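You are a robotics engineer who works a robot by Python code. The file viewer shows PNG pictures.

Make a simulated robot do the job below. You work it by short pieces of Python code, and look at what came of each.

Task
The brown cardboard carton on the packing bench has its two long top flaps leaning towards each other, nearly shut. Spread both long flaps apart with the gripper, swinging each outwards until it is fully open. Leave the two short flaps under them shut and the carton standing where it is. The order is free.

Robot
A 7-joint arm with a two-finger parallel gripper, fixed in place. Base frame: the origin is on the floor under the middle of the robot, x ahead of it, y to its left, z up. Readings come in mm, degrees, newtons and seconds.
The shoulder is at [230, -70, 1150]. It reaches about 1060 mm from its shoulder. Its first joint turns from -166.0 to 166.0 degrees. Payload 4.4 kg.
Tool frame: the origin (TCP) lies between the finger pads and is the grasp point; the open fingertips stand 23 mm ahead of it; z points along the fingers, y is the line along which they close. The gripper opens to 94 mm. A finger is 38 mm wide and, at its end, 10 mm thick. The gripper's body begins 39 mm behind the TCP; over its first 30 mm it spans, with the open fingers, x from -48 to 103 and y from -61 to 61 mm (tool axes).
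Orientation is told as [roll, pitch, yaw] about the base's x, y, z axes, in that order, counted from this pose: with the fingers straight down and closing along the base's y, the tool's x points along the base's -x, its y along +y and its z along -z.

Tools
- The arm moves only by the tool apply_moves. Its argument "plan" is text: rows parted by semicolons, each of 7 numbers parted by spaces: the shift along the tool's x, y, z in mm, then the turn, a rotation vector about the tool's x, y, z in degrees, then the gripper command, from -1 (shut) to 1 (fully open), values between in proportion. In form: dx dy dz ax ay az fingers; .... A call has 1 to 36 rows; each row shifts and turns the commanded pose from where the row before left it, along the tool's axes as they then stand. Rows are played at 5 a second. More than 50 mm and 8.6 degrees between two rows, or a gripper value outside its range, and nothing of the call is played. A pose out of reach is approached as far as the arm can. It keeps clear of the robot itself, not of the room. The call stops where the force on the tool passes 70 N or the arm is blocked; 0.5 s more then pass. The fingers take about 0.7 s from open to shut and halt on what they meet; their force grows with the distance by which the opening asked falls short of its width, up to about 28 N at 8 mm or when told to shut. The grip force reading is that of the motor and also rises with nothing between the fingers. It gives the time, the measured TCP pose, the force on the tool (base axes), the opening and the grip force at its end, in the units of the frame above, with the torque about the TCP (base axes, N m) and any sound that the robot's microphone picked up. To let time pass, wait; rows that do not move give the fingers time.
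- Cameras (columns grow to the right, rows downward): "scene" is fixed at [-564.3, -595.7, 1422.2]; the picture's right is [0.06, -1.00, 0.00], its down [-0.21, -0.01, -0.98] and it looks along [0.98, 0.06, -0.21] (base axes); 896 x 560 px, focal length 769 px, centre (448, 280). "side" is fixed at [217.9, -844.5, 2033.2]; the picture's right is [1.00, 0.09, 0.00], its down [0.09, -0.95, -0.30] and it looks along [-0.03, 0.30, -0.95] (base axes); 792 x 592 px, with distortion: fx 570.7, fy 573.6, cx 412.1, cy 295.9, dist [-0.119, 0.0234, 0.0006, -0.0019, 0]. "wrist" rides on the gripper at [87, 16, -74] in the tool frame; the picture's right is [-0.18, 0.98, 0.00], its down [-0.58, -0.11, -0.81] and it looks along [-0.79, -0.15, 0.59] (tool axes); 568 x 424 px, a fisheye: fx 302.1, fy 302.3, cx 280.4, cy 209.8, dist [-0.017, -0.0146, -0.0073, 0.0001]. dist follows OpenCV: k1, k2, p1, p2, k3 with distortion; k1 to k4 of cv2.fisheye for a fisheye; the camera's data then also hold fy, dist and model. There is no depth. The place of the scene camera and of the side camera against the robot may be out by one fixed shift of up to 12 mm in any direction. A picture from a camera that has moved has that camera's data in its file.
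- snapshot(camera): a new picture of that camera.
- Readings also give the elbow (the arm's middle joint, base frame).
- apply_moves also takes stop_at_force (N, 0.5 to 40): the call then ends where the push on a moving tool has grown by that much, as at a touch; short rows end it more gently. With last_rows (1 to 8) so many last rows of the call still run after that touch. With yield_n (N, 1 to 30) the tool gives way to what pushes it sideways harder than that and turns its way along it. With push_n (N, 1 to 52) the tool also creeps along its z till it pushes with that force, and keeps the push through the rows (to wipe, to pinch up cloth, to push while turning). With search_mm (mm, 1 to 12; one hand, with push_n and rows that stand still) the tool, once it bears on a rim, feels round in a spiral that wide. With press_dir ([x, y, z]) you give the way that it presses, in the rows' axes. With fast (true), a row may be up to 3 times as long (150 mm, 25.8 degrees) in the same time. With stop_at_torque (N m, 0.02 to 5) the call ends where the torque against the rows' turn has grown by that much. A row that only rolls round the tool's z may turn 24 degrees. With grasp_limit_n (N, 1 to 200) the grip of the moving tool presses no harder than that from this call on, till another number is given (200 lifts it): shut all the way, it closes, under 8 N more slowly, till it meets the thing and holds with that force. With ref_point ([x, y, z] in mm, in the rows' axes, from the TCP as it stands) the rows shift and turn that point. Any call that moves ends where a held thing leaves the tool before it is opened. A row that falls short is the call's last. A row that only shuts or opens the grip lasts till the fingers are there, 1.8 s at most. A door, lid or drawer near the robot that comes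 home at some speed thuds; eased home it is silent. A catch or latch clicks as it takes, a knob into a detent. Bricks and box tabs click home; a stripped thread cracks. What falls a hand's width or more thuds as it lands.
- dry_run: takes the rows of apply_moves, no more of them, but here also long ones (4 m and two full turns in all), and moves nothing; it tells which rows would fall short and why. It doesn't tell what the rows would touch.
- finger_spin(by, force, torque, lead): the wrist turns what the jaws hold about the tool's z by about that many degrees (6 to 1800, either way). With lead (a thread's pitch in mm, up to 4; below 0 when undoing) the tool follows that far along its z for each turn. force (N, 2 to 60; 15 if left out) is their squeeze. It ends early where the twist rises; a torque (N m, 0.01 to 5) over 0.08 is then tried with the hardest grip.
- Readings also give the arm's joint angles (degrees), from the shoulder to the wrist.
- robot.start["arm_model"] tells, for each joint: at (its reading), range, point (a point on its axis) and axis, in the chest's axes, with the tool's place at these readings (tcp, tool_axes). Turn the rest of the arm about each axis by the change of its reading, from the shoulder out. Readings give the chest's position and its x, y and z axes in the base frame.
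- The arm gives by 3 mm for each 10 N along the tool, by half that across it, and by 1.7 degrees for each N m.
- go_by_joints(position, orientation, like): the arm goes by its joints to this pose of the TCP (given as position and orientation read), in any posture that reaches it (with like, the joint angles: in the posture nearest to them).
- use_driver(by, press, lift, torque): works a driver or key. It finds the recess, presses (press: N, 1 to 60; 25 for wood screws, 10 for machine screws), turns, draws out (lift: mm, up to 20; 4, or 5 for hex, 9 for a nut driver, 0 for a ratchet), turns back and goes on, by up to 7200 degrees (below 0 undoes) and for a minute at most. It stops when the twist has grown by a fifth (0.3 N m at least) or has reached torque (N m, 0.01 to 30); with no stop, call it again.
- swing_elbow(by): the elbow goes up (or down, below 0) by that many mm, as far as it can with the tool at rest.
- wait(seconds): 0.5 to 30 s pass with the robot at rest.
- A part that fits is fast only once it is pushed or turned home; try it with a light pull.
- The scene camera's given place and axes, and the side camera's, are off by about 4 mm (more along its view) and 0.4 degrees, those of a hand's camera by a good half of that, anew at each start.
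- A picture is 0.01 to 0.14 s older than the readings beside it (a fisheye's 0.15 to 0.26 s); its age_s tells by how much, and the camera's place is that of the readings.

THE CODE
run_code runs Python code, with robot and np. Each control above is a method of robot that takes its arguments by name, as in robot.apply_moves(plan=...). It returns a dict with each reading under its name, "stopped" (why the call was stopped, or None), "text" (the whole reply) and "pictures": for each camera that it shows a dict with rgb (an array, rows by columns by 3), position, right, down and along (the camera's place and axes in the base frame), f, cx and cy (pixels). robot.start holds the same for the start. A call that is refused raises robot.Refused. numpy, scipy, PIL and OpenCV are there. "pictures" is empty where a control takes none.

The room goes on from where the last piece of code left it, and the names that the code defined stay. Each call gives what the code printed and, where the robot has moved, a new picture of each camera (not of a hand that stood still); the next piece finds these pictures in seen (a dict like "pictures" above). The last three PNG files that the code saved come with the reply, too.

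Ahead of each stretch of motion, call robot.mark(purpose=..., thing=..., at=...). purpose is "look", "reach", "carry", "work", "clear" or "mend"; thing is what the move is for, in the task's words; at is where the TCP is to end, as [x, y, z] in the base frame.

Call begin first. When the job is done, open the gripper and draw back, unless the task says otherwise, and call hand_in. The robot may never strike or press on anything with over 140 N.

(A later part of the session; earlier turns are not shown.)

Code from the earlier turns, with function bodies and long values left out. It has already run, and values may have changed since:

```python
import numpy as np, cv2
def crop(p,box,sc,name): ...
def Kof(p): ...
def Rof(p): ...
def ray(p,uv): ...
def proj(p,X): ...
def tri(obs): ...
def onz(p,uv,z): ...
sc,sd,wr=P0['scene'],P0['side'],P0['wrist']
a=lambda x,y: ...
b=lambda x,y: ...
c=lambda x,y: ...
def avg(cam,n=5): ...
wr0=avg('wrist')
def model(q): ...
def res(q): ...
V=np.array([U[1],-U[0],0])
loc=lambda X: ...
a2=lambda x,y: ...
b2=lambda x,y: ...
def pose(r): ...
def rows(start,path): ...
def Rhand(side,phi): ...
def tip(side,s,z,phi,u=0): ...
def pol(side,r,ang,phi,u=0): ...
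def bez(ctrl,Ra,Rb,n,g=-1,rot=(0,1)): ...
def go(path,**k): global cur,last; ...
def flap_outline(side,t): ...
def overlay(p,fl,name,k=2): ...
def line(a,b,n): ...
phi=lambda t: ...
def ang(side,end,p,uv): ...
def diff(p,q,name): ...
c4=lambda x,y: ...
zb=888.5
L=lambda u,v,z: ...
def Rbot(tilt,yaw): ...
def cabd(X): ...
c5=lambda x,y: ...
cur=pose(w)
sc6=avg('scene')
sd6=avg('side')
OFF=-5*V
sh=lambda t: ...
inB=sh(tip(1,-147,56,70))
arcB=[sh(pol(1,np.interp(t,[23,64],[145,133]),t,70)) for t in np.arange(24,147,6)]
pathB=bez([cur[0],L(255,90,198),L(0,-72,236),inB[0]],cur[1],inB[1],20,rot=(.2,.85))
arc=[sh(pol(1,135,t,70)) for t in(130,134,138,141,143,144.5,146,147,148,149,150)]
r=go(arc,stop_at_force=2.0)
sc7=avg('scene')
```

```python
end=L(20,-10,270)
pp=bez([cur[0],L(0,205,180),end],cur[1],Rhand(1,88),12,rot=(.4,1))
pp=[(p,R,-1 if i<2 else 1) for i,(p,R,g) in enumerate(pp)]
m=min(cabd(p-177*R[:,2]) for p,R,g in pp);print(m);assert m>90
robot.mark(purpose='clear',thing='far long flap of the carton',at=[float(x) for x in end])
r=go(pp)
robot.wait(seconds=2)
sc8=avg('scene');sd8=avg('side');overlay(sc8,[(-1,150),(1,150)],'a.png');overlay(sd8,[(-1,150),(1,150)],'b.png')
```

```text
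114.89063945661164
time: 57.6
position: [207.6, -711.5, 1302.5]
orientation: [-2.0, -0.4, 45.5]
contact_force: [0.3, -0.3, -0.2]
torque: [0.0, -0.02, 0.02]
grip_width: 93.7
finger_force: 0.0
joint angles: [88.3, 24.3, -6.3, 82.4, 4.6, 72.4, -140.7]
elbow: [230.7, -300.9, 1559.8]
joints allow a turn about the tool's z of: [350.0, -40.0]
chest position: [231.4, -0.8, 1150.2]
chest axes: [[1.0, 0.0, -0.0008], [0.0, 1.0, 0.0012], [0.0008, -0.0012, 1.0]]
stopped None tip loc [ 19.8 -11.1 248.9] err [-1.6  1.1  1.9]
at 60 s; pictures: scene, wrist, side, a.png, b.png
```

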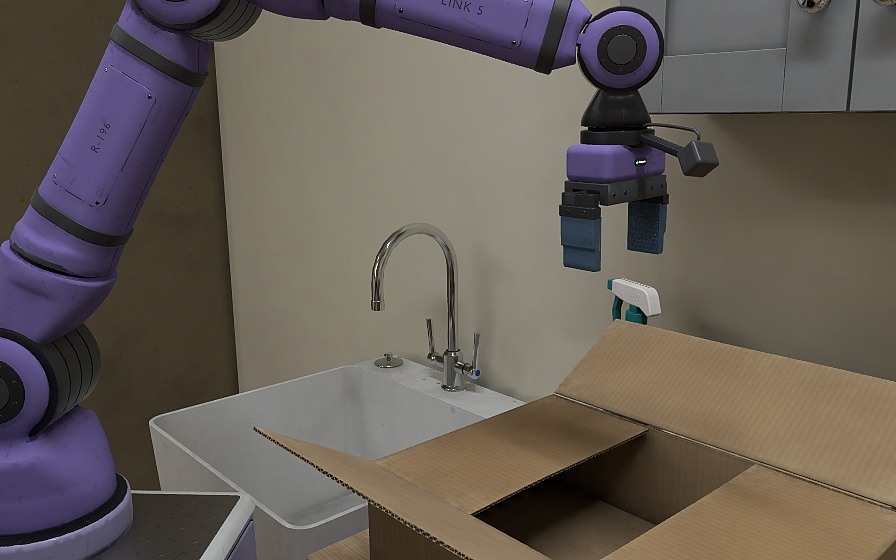

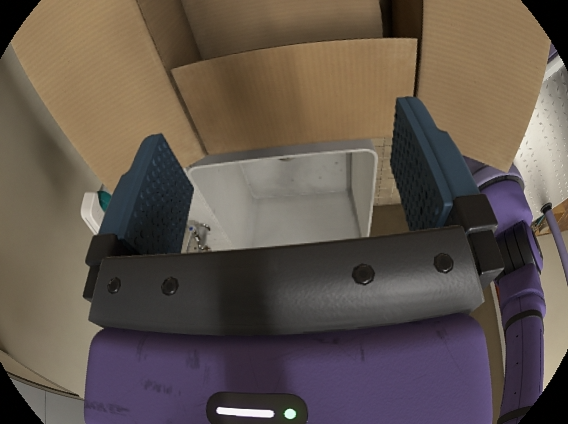

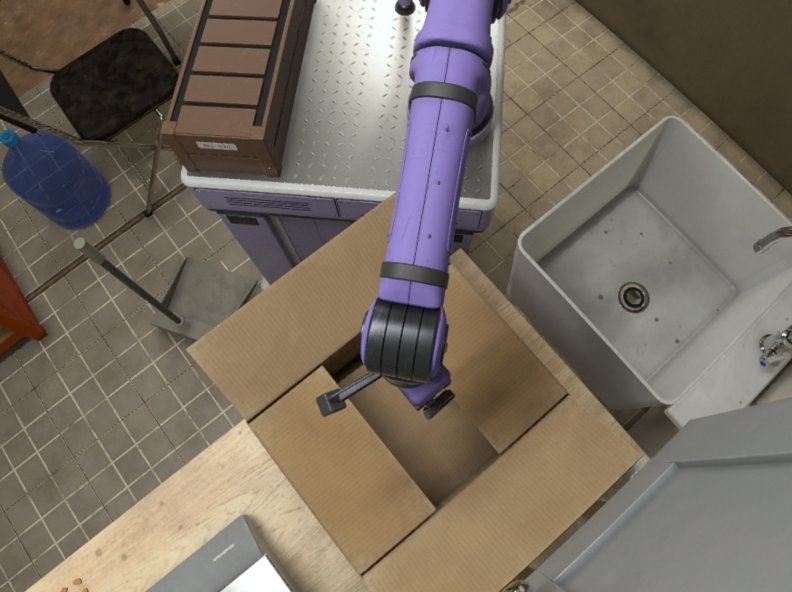

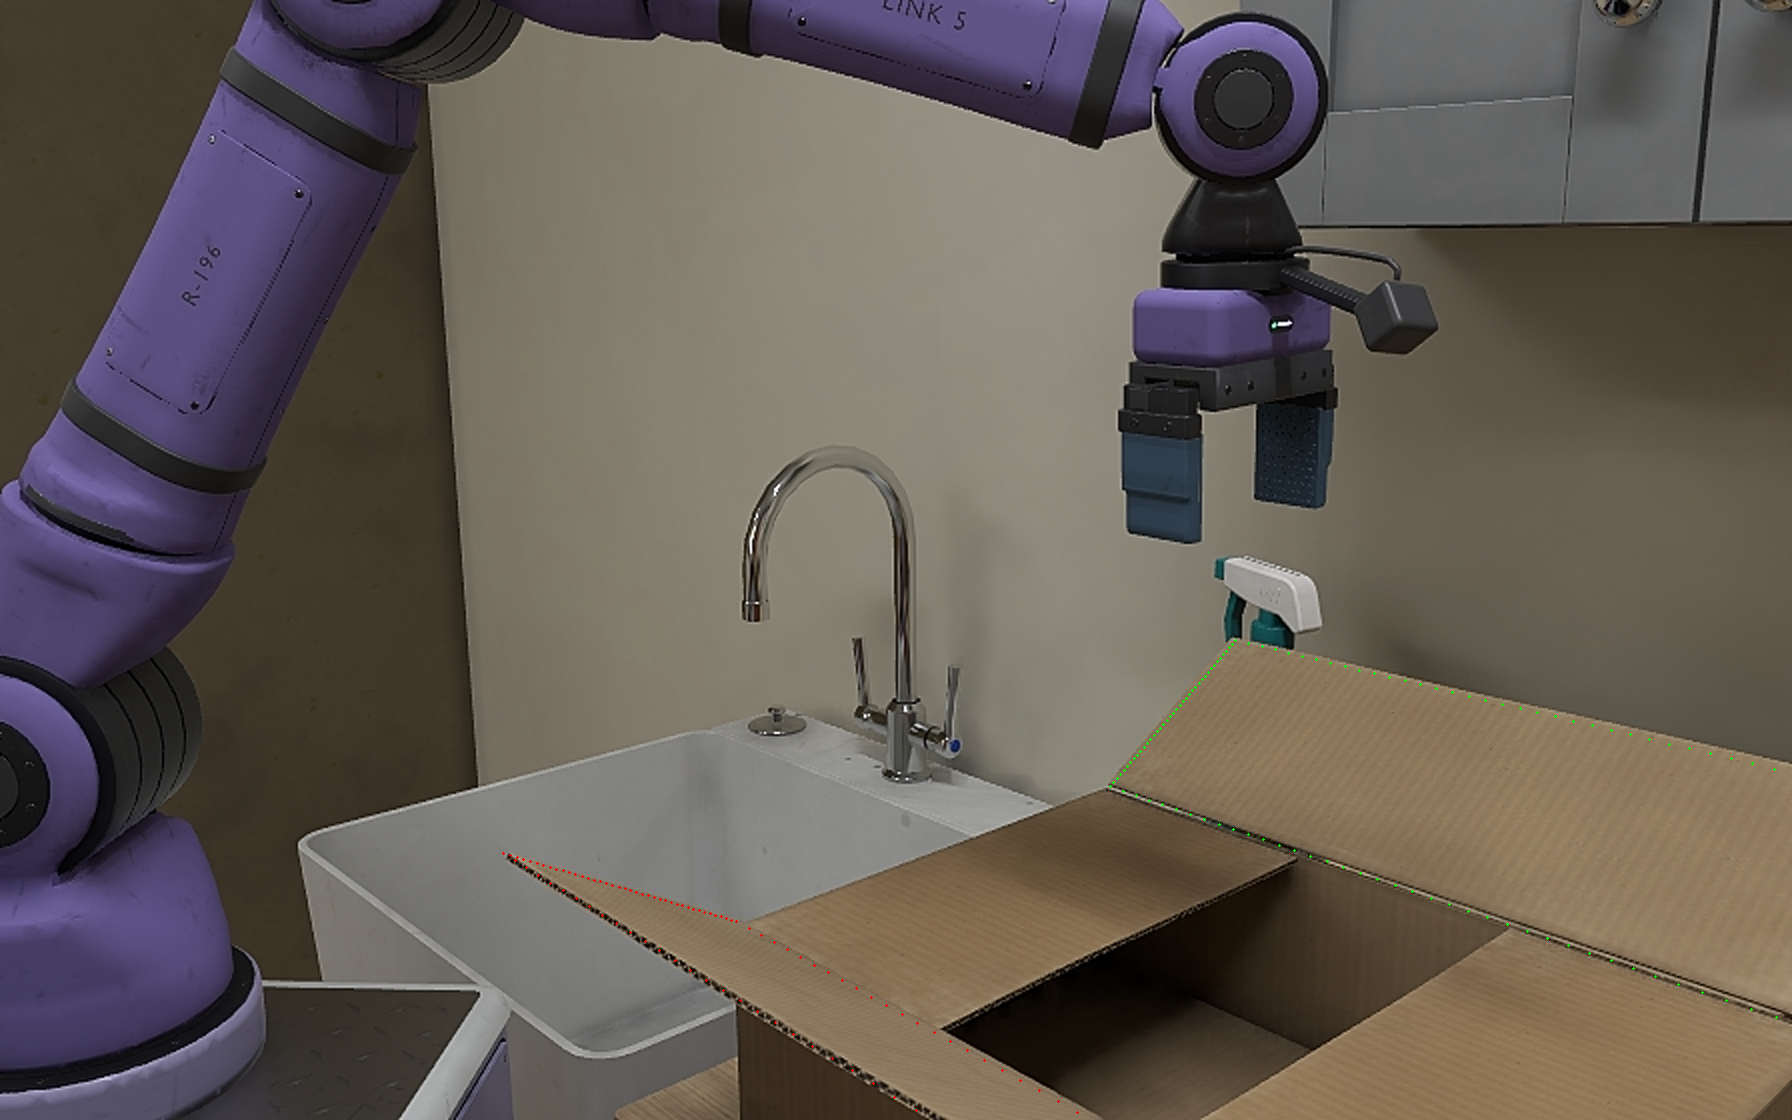

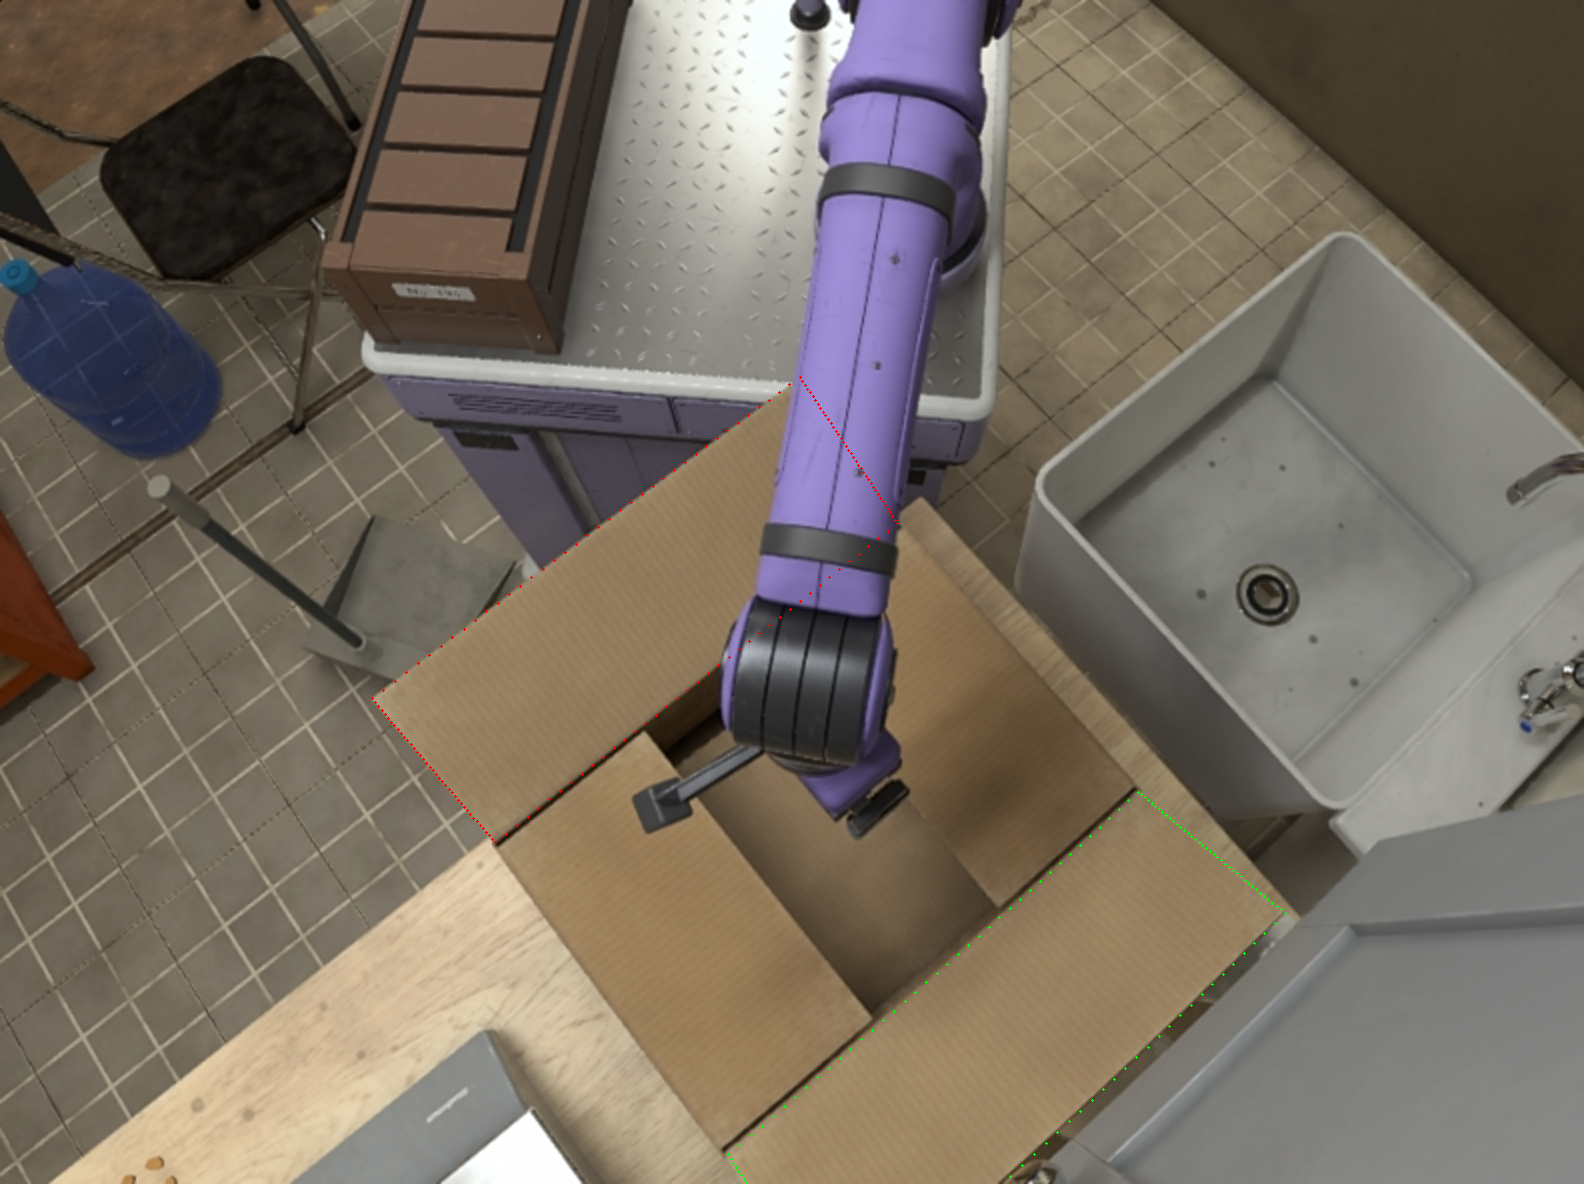

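Request:
hand_in()

```text
Handed in.
```

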